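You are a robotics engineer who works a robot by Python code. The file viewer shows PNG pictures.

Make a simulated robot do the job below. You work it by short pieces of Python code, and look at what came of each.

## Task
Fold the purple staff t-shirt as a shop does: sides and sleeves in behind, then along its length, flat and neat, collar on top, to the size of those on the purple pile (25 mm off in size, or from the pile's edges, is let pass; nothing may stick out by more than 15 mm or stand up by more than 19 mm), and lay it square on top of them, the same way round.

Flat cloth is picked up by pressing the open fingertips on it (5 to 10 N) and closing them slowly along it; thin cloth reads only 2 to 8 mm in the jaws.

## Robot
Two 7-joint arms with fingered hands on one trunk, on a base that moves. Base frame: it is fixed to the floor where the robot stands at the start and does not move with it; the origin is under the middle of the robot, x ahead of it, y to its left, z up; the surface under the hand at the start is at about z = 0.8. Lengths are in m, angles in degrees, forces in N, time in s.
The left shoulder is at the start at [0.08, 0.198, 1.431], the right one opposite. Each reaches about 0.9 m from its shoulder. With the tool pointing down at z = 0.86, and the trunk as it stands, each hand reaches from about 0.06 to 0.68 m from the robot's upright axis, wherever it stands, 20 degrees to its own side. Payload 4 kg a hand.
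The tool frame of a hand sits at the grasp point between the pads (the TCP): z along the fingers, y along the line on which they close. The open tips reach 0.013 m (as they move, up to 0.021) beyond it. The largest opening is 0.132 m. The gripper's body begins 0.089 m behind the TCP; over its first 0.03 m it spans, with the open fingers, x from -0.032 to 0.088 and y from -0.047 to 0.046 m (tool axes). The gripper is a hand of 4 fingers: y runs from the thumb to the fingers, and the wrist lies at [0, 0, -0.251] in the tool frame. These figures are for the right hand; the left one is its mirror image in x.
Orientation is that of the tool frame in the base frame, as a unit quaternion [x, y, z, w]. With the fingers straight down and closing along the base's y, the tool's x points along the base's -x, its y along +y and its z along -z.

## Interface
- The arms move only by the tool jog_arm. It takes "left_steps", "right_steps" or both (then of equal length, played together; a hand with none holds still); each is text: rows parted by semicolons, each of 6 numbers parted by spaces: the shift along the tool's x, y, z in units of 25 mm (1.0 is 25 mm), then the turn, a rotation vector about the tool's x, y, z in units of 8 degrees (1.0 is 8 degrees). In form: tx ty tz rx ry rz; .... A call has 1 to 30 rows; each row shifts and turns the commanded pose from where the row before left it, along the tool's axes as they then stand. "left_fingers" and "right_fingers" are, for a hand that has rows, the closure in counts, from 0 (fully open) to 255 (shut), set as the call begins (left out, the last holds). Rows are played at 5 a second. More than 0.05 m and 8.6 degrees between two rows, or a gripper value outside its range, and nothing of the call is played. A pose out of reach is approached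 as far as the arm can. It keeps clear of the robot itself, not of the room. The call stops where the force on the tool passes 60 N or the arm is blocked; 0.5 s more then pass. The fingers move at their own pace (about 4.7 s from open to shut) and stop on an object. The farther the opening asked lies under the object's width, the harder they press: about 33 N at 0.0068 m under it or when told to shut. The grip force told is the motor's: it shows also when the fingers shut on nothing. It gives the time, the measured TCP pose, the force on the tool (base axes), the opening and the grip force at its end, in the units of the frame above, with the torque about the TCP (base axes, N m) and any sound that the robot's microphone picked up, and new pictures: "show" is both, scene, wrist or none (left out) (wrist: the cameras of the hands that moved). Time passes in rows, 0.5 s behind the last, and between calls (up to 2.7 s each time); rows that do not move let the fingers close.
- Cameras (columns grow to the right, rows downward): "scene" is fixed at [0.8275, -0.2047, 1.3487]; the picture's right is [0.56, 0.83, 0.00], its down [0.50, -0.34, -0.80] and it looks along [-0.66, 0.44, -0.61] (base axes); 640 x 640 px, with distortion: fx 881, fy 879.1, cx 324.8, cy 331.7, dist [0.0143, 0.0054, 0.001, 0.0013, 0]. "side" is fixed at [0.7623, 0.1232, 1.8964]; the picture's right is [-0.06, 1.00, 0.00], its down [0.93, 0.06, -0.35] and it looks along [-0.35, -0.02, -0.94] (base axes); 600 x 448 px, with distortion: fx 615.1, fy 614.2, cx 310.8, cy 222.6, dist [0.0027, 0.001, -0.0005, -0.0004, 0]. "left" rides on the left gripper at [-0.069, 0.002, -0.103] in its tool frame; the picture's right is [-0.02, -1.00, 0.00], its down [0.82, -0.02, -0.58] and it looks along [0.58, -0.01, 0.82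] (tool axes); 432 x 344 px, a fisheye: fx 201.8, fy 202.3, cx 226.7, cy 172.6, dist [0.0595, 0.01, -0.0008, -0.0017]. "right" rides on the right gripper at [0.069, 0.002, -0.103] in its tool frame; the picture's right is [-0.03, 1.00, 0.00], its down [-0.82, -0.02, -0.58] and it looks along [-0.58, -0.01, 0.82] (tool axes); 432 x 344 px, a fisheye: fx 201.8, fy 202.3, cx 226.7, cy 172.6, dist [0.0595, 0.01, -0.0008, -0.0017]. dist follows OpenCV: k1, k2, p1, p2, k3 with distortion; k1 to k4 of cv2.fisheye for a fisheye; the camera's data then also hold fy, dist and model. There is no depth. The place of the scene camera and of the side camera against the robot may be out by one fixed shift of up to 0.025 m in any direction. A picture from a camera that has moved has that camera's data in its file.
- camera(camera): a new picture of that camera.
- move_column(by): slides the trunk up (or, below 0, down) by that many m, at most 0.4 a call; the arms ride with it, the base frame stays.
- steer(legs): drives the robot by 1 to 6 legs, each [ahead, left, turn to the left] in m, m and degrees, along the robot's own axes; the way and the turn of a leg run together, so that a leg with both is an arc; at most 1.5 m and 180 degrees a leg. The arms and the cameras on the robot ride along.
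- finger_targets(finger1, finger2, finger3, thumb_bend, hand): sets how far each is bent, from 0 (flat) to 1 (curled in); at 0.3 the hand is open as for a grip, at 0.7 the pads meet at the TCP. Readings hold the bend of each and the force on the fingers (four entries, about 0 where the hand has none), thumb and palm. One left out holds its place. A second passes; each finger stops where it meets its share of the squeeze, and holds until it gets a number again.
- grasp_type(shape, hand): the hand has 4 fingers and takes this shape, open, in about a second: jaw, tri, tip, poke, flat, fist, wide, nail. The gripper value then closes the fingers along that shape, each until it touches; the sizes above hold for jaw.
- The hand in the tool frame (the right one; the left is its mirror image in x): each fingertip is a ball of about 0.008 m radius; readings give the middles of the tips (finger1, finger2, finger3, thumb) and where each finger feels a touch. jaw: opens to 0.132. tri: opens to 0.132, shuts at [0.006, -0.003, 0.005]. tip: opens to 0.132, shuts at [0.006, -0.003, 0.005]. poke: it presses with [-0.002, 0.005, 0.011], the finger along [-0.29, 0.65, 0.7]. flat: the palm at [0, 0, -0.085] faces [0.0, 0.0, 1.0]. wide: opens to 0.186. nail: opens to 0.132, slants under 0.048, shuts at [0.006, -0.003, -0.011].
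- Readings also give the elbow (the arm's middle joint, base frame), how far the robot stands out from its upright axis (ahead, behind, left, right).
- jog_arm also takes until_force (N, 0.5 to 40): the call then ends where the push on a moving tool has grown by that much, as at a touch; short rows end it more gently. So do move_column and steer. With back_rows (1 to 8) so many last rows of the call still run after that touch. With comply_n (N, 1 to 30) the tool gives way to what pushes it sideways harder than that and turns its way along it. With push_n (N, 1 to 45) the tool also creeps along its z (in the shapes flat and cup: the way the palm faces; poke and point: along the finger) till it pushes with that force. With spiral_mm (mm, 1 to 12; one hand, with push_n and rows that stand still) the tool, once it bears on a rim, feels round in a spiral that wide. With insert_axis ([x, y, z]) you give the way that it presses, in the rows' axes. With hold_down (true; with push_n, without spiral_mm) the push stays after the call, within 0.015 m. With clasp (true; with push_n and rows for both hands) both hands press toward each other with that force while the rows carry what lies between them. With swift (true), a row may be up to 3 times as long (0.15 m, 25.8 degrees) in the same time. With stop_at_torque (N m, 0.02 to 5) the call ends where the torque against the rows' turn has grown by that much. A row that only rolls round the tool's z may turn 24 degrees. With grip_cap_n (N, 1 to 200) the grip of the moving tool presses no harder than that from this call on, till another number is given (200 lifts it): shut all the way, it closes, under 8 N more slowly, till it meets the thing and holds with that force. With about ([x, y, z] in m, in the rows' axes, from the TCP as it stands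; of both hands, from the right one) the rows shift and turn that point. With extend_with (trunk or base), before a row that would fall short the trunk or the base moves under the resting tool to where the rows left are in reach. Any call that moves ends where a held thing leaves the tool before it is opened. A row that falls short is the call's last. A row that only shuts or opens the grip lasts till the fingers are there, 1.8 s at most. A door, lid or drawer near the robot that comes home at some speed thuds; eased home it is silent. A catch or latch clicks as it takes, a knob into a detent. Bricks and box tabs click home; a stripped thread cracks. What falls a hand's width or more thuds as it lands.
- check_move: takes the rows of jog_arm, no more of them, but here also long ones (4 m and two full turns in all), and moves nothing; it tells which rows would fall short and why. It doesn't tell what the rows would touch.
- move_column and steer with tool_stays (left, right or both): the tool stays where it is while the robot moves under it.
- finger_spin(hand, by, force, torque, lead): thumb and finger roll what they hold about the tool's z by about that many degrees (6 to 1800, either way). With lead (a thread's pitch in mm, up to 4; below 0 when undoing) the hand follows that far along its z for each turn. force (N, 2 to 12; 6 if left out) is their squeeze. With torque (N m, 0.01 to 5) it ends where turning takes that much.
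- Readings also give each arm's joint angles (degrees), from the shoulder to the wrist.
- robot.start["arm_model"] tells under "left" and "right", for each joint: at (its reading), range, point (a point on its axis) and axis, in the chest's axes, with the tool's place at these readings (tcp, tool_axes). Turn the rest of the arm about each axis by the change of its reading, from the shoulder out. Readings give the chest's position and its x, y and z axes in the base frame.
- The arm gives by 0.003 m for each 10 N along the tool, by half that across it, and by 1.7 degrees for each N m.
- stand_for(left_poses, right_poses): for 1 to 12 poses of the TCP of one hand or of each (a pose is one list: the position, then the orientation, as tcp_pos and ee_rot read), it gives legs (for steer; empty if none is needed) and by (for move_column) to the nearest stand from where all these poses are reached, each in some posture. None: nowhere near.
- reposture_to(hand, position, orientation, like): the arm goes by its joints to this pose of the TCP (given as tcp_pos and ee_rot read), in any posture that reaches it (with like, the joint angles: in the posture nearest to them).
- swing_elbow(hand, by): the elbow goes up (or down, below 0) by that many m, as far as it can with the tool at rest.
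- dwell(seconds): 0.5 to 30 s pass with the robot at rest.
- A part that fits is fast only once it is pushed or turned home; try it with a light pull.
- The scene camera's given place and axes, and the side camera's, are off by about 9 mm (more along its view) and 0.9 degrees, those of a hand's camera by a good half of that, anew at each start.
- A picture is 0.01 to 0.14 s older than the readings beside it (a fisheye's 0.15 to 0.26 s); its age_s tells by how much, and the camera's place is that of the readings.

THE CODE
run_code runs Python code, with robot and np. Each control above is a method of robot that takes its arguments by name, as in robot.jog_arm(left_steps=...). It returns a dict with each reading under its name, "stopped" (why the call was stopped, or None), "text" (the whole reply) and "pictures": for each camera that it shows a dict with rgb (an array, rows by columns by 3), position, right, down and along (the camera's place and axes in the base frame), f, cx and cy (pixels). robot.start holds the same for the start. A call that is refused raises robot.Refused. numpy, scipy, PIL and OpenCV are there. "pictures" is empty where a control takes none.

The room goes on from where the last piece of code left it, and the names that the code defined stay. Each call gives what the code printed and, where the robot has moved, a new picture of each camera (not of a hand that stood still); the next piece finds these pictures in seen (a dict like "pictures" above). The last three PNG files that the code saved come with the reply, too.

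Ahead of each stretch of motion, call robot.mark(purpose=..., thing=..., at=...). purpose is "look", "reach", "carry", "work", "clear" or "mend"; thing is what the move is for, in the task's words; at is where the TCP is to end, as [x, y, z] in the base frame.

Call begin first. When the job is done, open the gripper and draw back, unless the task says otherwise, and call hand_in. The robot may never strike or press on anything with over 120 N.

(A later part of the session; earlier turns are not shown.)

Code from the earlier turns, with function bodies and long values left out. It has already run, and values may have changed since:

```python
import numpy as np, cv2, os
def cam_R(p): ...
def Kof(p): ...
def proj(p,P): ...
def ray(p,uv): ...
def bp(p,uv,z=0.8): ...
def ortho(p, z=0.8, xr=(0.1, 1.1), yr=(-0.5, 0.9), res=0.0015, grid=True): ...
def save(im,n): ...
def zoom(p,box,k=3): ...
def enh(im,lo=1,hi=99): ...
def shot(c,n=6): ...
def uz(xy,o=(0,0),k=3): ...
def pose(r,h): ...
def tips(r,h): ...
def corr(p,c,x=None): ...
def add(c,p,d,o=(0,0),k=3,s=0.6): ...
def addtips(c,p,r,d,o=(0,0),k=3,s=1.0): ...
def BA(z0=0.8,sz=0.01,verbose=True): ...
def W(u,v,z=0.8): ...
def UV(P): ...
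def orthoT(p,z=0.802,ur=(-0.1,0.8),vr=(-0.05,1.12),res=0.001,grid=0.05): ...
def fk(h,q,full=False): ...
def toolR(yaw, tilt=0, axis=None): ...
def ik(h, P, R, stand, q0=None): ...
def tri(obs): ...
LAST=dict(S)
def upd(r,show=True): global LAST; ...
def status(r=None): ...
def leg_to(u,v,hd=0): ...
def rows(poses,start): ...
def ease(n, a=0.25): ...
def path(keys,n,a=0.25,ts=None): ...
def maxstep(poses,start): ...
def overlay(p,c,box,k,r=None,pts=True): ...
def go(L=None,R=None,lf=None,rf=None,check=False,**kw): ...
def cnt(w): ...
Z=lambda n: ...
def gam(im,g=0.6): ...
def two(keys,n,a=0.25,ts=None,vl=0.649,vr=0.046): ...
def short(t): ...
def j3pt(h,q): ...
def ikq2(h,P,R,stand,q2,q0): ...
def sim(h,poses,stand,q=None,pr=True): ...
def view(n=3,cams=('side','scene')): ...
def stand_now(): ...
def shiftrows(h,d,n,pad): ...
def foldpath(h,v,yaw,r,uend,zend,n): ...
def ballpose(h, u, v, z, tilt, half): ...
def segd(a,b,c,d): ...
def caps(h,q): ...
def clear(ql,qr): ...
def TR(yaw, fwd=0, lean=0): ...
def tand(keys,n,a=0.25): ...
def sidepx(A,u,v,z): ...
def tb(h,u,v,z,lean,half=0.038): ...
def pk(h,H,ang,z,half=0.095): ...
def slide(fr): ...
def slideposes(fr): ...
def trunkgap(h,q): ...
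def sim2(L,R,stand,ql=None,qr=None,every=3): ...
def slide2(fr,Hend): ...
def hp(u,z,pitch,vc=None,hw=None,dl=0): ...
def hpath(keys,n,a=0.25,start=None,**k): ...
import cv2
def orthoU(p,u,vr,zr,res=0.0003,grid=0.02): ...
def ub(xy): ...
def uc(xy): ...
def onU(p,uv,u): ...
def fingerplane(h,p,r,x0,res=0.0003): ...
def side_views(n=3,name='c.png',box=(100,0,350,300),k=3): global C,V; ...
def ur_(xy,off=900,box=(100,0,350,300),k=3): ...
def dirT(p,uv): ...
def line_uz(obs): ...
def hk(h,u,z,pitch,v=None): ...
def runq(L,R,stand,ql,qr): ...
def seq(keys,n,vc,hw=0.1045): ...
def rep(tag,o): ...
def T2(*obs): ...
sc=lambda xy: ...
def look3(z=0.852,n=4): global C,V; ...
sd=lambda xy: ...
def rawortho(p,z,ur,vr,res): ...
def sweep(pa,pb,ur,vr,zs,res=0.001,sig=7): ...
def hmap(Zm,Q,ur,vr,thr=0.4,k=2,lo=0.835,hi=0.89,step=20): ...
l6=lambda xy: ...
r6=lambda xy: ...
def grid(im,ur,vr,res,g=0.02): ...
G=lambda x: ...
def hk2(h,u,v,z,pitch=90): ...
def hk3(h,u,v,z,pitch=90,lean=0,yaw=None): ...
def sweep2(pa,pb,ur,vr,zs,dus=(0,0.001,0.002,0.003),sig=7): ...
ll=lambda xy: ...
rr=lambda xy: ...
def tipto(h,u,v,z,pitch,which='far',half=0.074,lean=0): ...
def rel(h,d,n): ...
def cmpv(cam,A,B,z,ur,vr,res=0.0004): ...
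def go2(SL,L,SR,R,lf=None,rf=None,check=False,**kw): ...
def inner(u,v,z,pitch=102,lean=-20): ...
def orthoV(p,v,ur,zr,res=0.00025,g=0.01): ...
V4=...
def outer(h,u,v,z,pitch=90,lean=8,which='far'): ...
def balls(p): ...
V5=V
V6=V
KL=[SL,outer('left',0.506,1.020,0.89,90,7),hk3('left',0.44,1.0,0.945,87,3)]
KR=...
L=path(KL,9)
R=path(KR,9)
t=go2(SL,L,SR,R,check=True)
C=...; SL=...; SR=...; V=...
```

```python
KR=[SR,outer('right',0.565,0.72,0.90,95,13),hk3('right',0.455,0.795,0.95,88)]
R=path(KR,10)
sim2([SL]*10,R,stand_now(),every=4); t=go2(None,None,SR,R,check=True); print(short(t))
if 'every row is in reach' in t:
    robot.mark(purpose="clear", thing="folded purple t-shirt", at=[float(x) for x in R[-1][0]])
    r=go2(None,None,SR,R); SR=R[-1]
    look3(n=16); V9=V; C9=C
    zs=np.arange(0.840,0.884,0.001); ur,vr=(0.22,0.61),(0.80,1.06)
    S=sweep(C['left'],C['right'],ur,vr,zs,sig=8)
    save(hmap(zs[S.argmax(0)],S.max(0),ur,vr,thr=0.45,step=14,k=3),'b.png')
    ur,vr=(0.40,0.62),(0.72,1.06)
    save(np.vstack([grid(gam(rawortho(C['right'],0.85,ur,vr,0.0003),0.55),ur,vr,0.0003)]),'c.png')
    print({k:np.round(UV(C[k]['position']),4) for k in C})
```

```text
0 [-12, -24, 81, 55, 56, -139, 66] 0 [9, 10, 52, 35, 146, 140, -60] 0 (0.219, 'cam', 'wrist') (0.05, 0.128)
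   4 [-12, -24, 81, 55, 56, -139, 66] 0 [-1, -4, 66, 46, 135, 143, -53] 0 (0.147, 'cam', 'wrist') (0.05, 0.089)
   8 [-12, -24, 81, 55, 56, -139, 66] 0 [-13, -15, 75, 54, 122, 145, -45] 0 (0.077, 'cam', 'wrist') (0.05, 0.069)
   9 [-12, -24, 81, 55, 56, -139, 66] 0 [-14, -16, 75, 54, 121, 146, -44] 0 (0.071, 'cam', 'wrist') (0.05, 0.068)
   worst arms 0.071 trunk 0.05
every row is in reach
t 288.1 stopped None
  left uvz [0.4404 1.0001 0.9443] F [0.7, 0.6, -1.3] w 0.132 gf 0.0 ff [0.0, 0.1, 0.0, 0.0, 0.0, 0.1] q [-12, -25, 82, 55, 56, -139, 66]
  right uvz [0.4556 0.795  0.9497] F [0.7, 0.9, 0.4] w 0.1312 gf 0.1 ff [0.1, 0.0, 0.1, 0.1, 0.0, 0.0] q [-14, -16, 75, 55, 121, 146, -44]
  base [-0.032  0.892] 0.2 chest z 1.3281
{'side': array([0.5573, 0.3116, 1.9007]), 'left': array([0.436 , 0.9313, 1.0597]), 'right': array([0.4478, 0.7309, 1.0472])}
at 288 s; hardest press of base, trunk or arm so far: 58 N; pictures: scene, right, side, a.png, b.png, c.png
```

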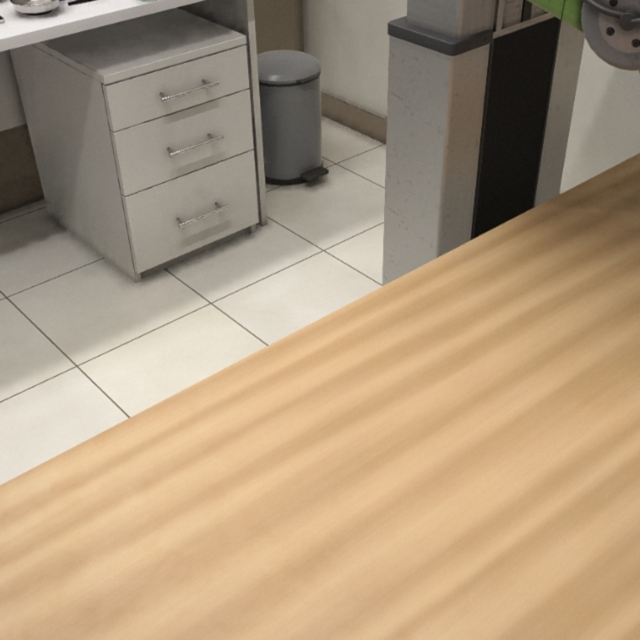

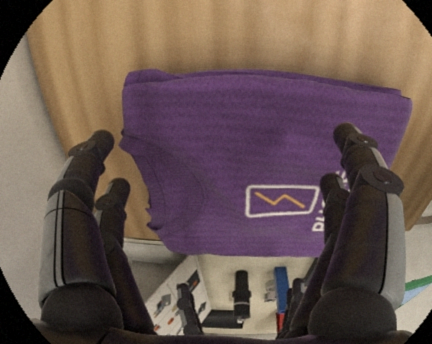

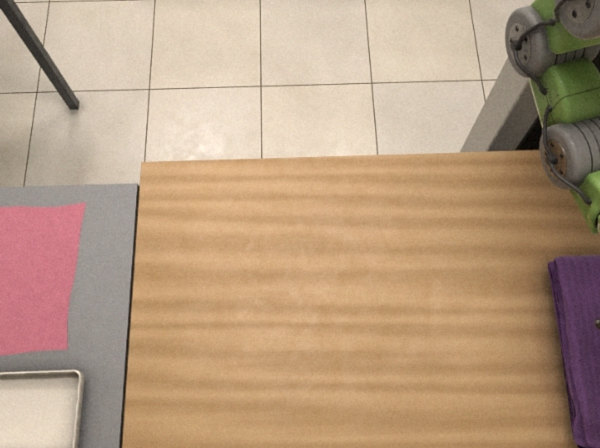

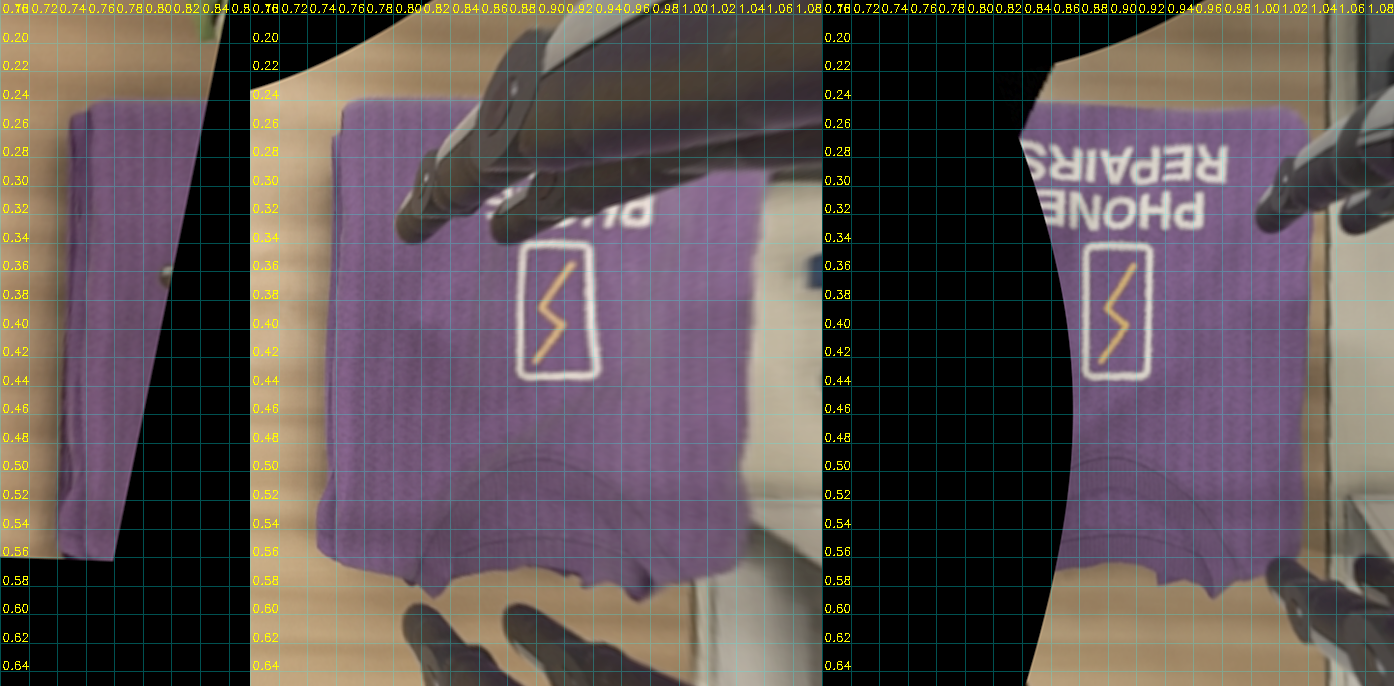

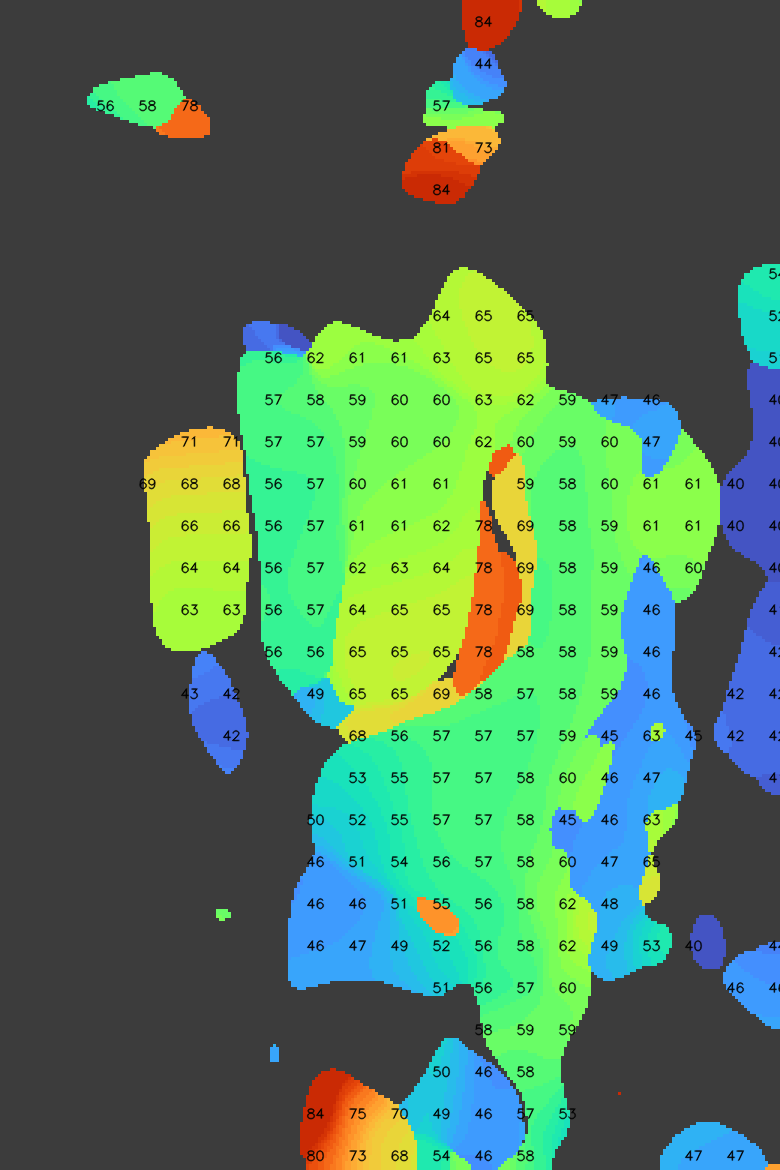

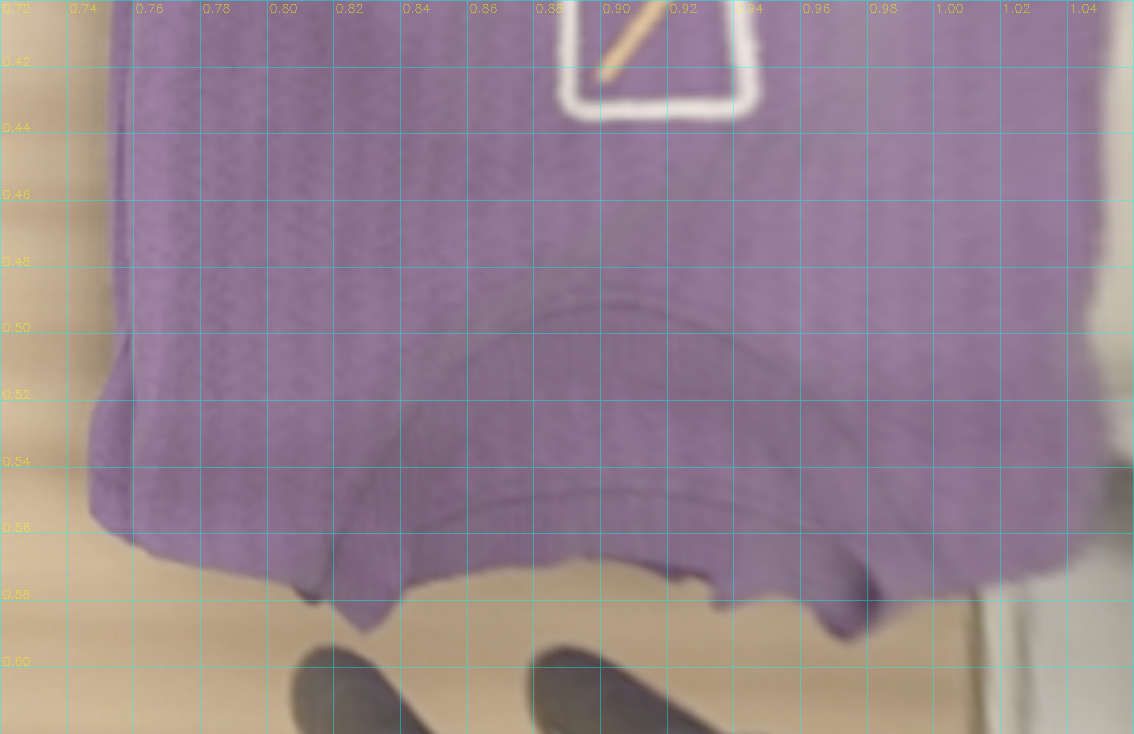

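```python
KL=[SL,hk3('left',0.335,0.985,0.965,80)]
KR=[SR,hk3('right',0.335,0.797,0.965,80)]
L=path(KL,9); R=path(KR,9)
sim2(L,R,stand_now(),every=4); t=go2(SL,L,SR,R,check=True); print(short(t))
if 'every row is in reach' in t:
    robot.mark(purpose="clear", thing="folded purple t-shirt", at=[float(x) for x in L[-1][0]])
    r=go2(SL,L,SR,R); SL,SR=L[-1],R[-1]
    look3(n=20); V10=V; C10=C
    zs=np.arange(0.845,0.884,0.001); ur,vr=(0.22,0.50),(0.80,1.07)
    S=sweep(C['left'],C['right'],ur,vr,zs,sig=8)
    S2=sweep(C9['left'],C['left'],ur,vr,zs,sig=8)
    save(np.hstack([hmap(zs[X.argmax(0)],X.max(0),ur,vr,thr=0.45,step=12,k=3) for X in (S,S2)]),'b.png')
    print({k:np.round(UV(C[k]['position']),4) for k in C})
```

```text
0 [-12, -26, 82, 56, 56, -139, 66] 0 [-14, -18, 76, 56, 121, 146, -44] 0 (0.069, 'cam', 'wrist') (0.048, 0.065)
   4 [-17, -43, 86, 72, 52, -139, 70] 0 [-18, -37, 80, 75, 119, 146, -41] 0 (0.057, 'cam', 'wrist') (0.067, 0.066)
   8 [-23, -55, 86, 86, 48, -138, 74] 0 [-23, -50, 78, 92, 119, 144, -36] 0 (0.047, 'cam', 'wrist') (0.096, 0.09)
   worst arms 0.047 trunk 0.047
every row is in reach
t 290.4 stopped None
  left uvz [0.3353 0.9847 0.9643] F [1.0, -0.2, -0.4] w 0.132 gf 0.0 ff [0.0, 0.1, 0.0, 0.0, 0.0, 0.0] q [-23, -56, 86, 87, 47, -136, 73]
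  right uvz [0.3345 0.7966 0.9646] F [1.4, 0.8, 1.3] w 0.1312 gf 0.0 ff [0.1, 0.1, 0.0, 0.0, 0.1, 0.0] q [-23, -51, 79, 92, 120, 143, -35]
  base [-0.032  0.892] 0.2 chest z 1.3309
{'side': array([0.5573, 0.3116, 1.9007]), 'left': array([0.3168, 0.9098, 1.0747]), 'right': array([0.3133, 0.733 , 1.0604])}
at 290 s; hardest press of base, trunk or arm so far: 58 N; pictures: scene, right, left, side, a.png, c.png, b.png
```

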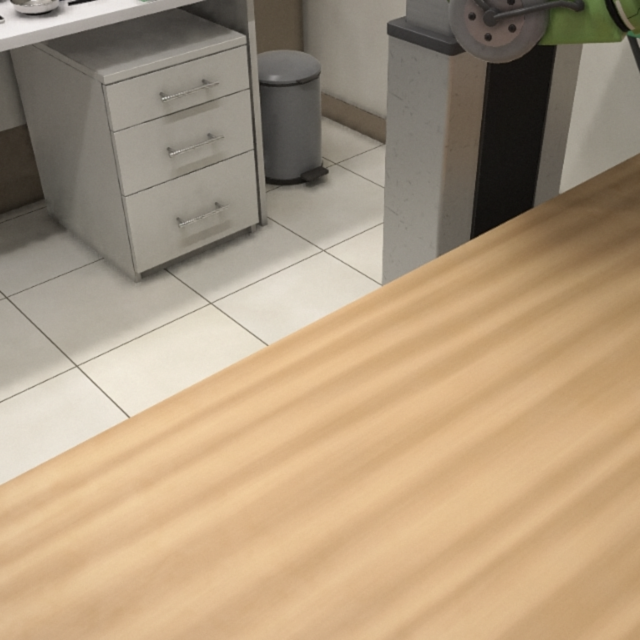

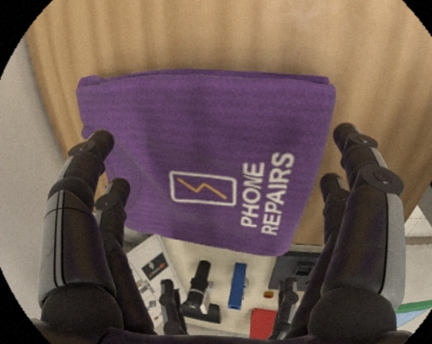

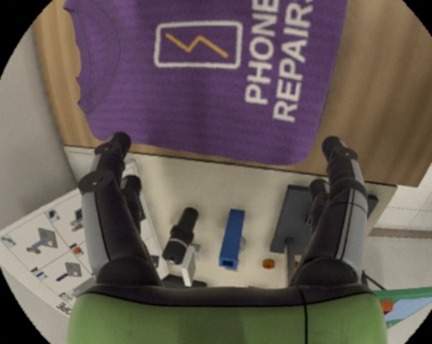

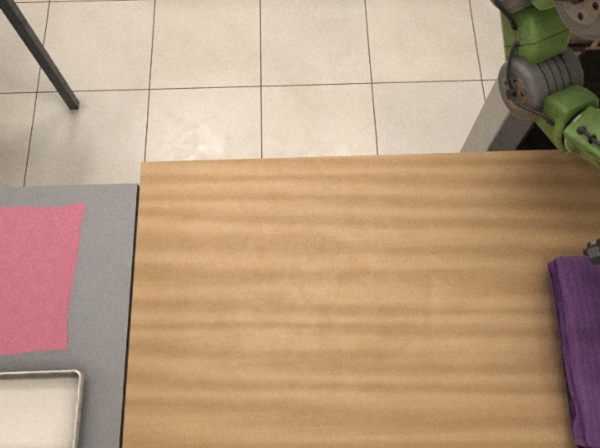

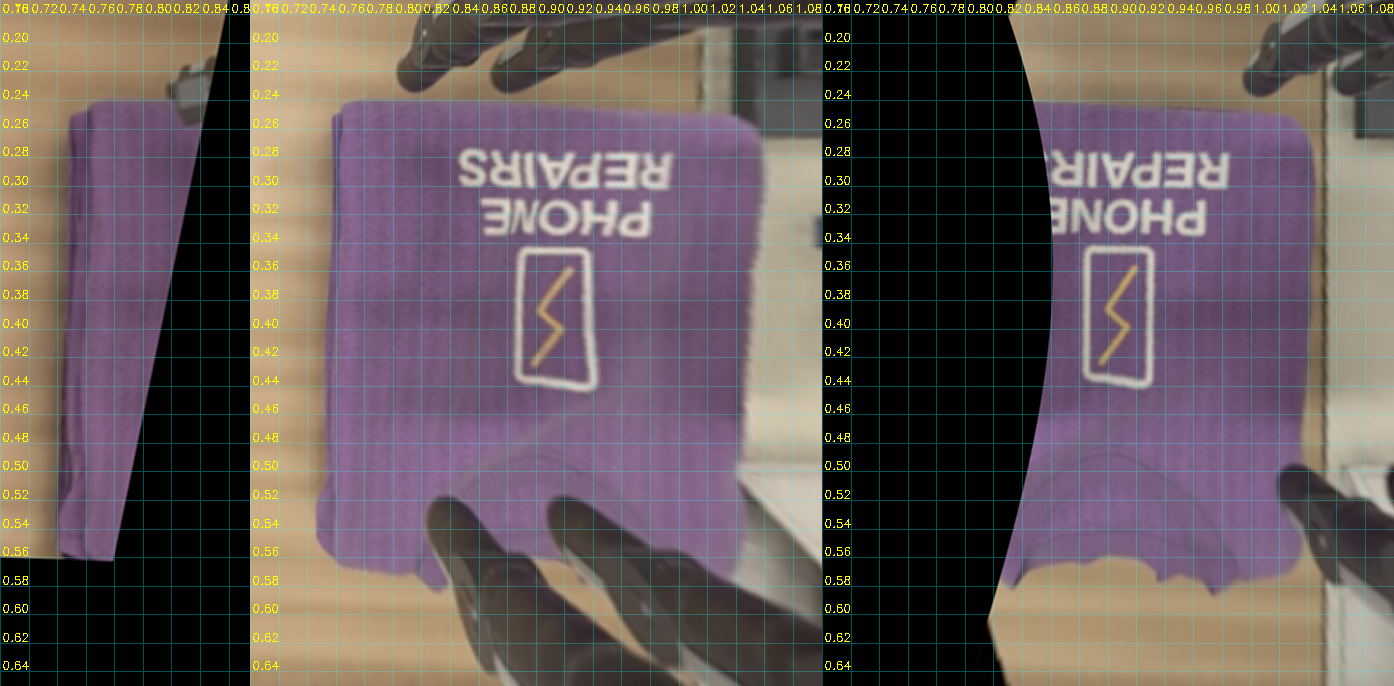

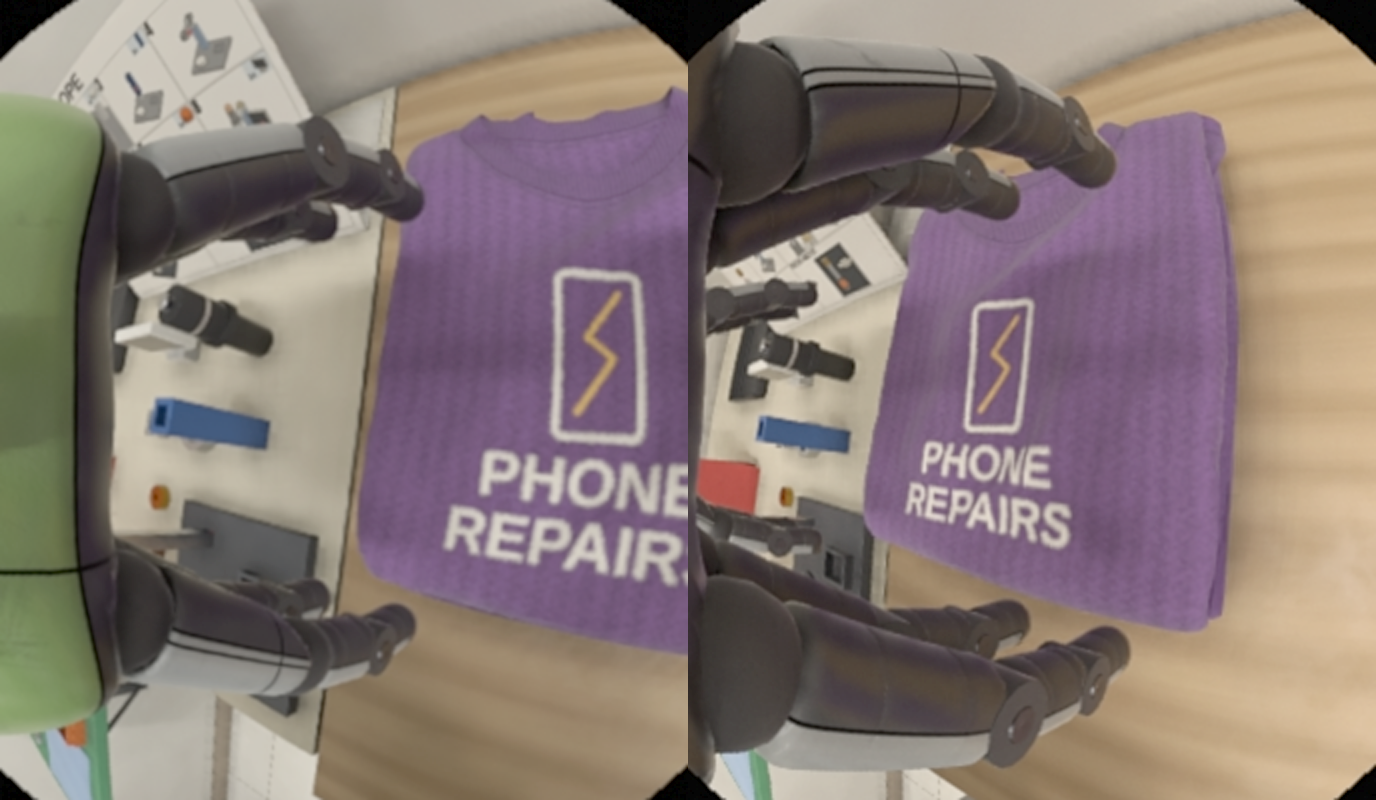

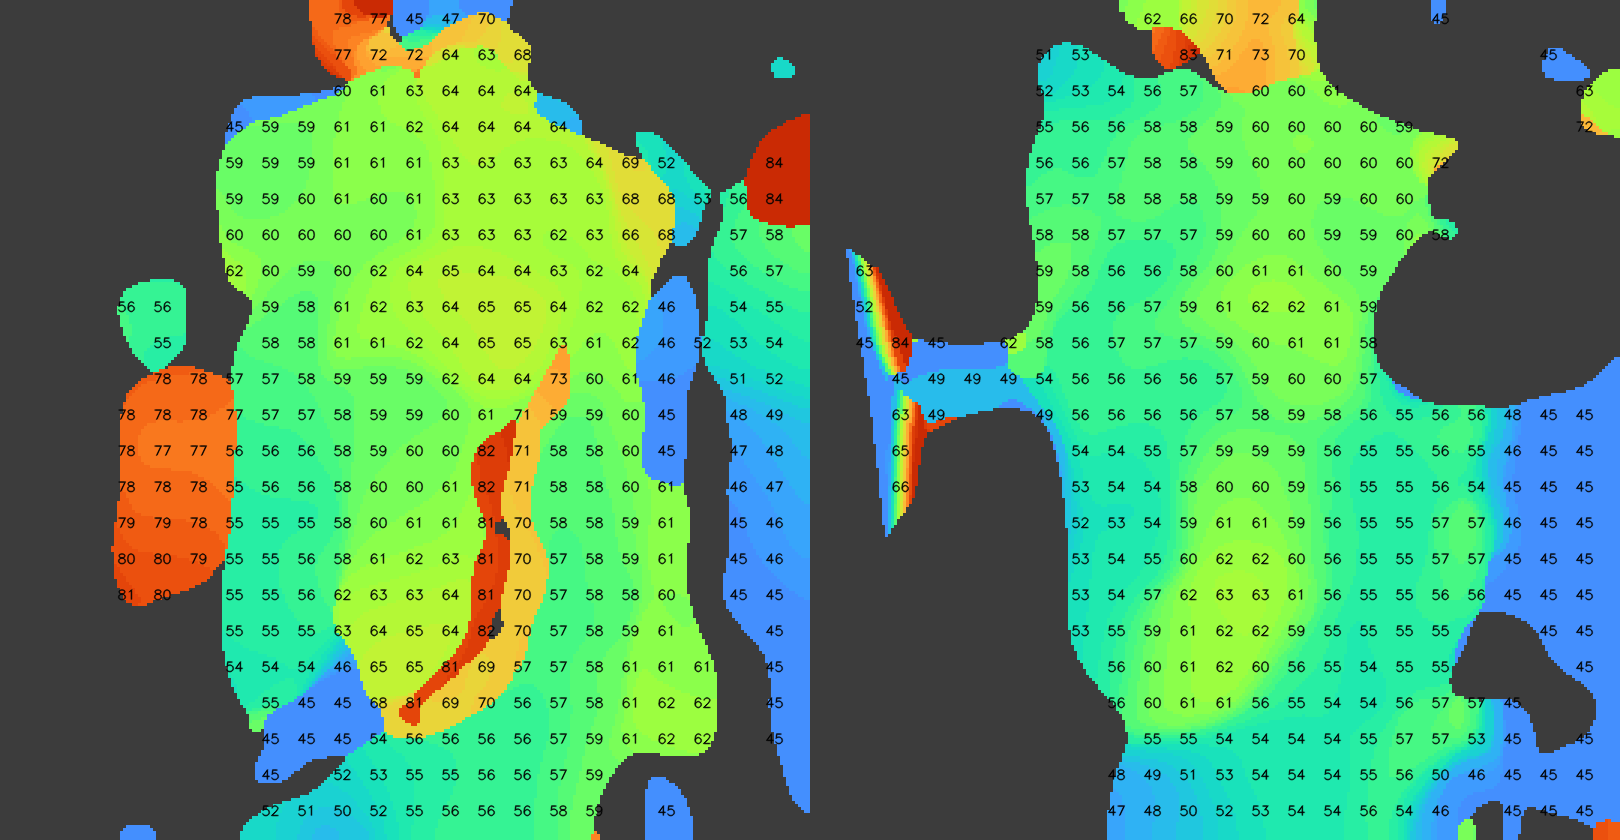

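```python
robot.mark(purpose="clear", thing="folded purple t-shirt on the pile", at=[float(x) for x in W(0.0,0.985,0.965)])
r=robot.steer(legs=[[-0.34,0,0]]); upd(r)
V=view(10,('side','left','right','scene')); C={k:corr(V[k],k) for k in V}
def persp(p,center,f=900,size=(700,520)):
    o=np.array(p['position']); z=np.array(center)-o; z/=np.linalg.norm(z)
    x=np.cross(z,[0,0,1.]); x/=np.linalg.norm(x); y=np.cross(z,x)
    X,Y=np.meshgrid(np.arange(size[0])-size[0]/2,np.arange(size[1])-size[1]/2)
    P=o+0.3*(z[None,:]+X.ravel()[:,None]*x[None,:]/f+Y.ravel()[:,None]*y[None,:]/f)
    q=proj(p,P).astype(np.float32)
    return gam(cv2.remap(np.ascontiguousarray(p['rgb']),np.ascontiguousarray(q[:,0].reshape(X.shape)),np.ascontiguousarray(q[:,1].reshape(X.shape)),cv2.INTER_CUBIC),0.65)
save(np.hstack([persp(C[h],W(0.38,0.895,0.84)) for h in ('left','right')]),'a.png')
save(np.hstack([gam(zoom(X['side'],(535,240,600,448),5),0.6) for X in (V9,V)]),'b.png')
```

```text
t 292.8 stopped None
  left uvz [-0.0029  0.9837  0.964 ] F [-1.4, 1.8, 0.5] w 0.132 gf 0.0 ff [0.0, 0.0, 0.0, 0.0, 0.1, 0.1] q [-23, -56, 86, 87, 47, -136, 73]
  right uvz [-0.0027  0.7955  0.9635] F [-1.4, 1.6, -0.5] w 0.1312 gf 0.2 ff [0.1, 0.1, 0.1, 0.0, 0.2, 0.1] q [-23, -51, 79, 92, 120, 143, -35]
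  base [-0.367  0.892] 0.3 chest z 1.3306
at 293 s; hardest press of base, trunk or arm so far: 58 N; pictures: scene, right, left, side, a.png, b.png
```

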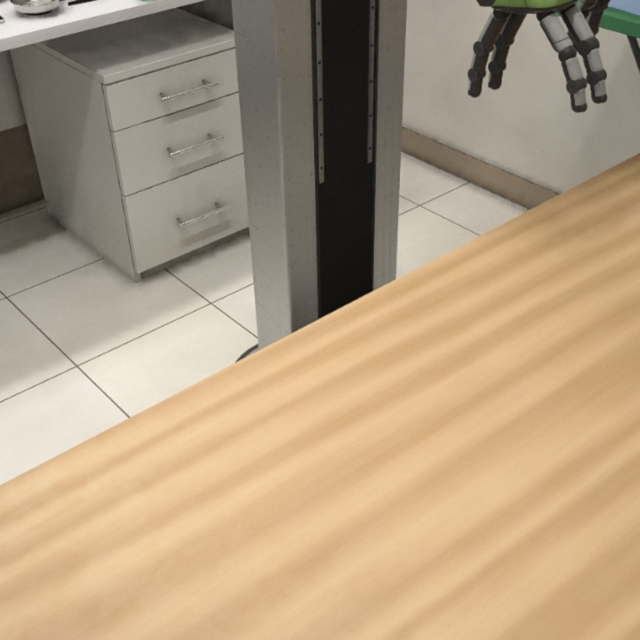

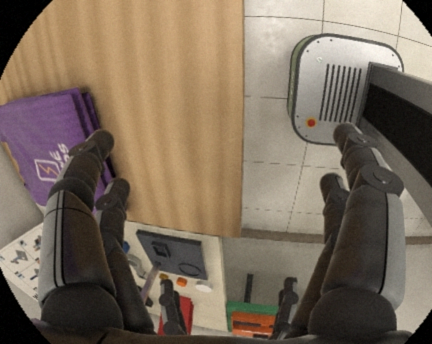

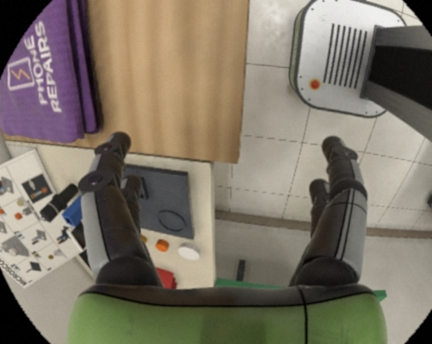

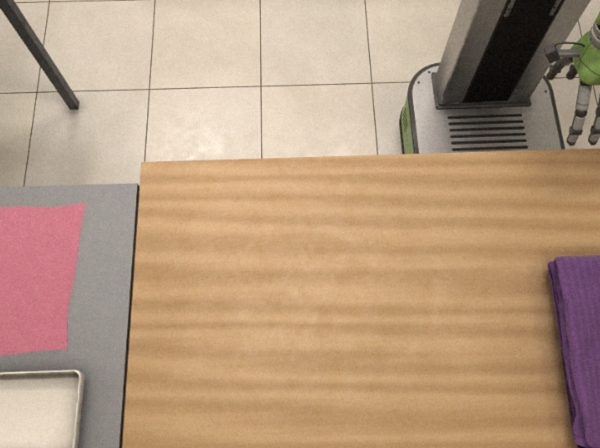

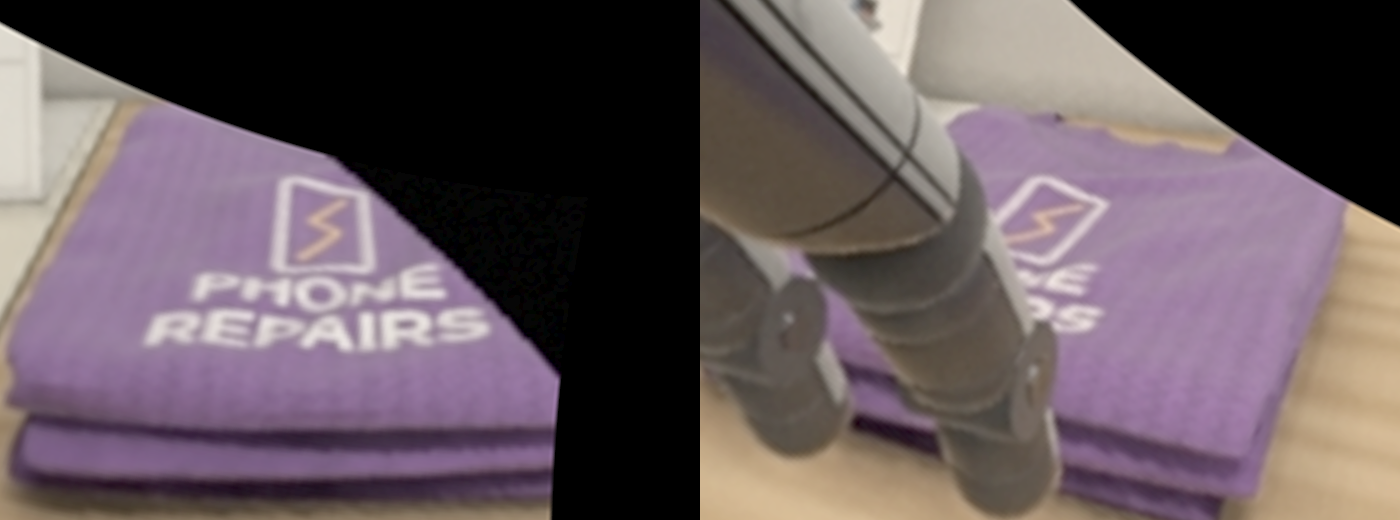

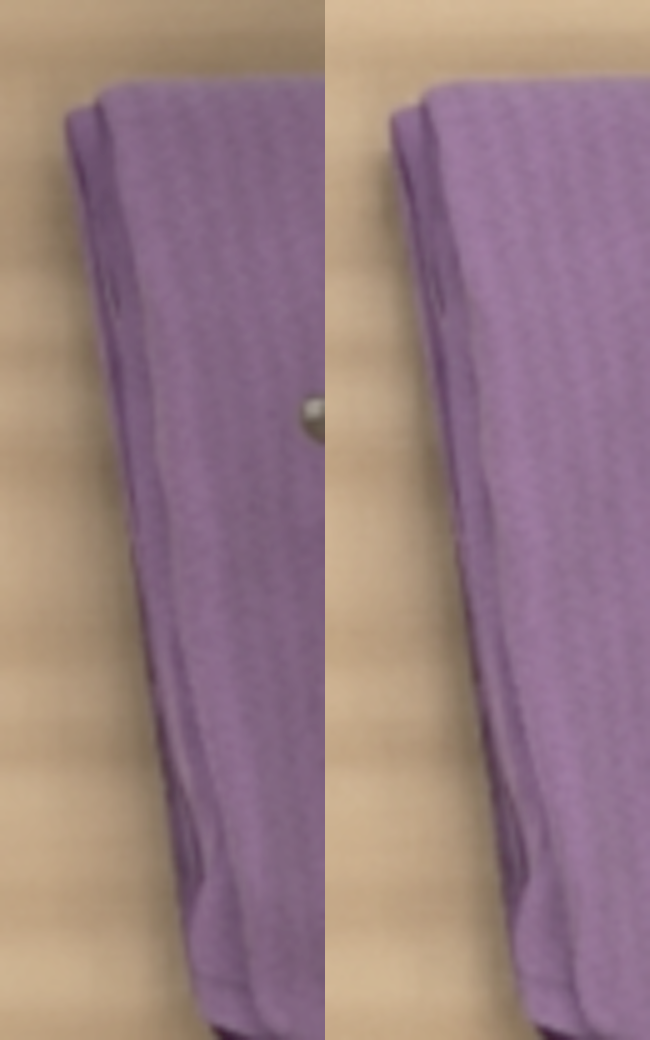

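Request:
hand_in()

```text
Handed in.
```

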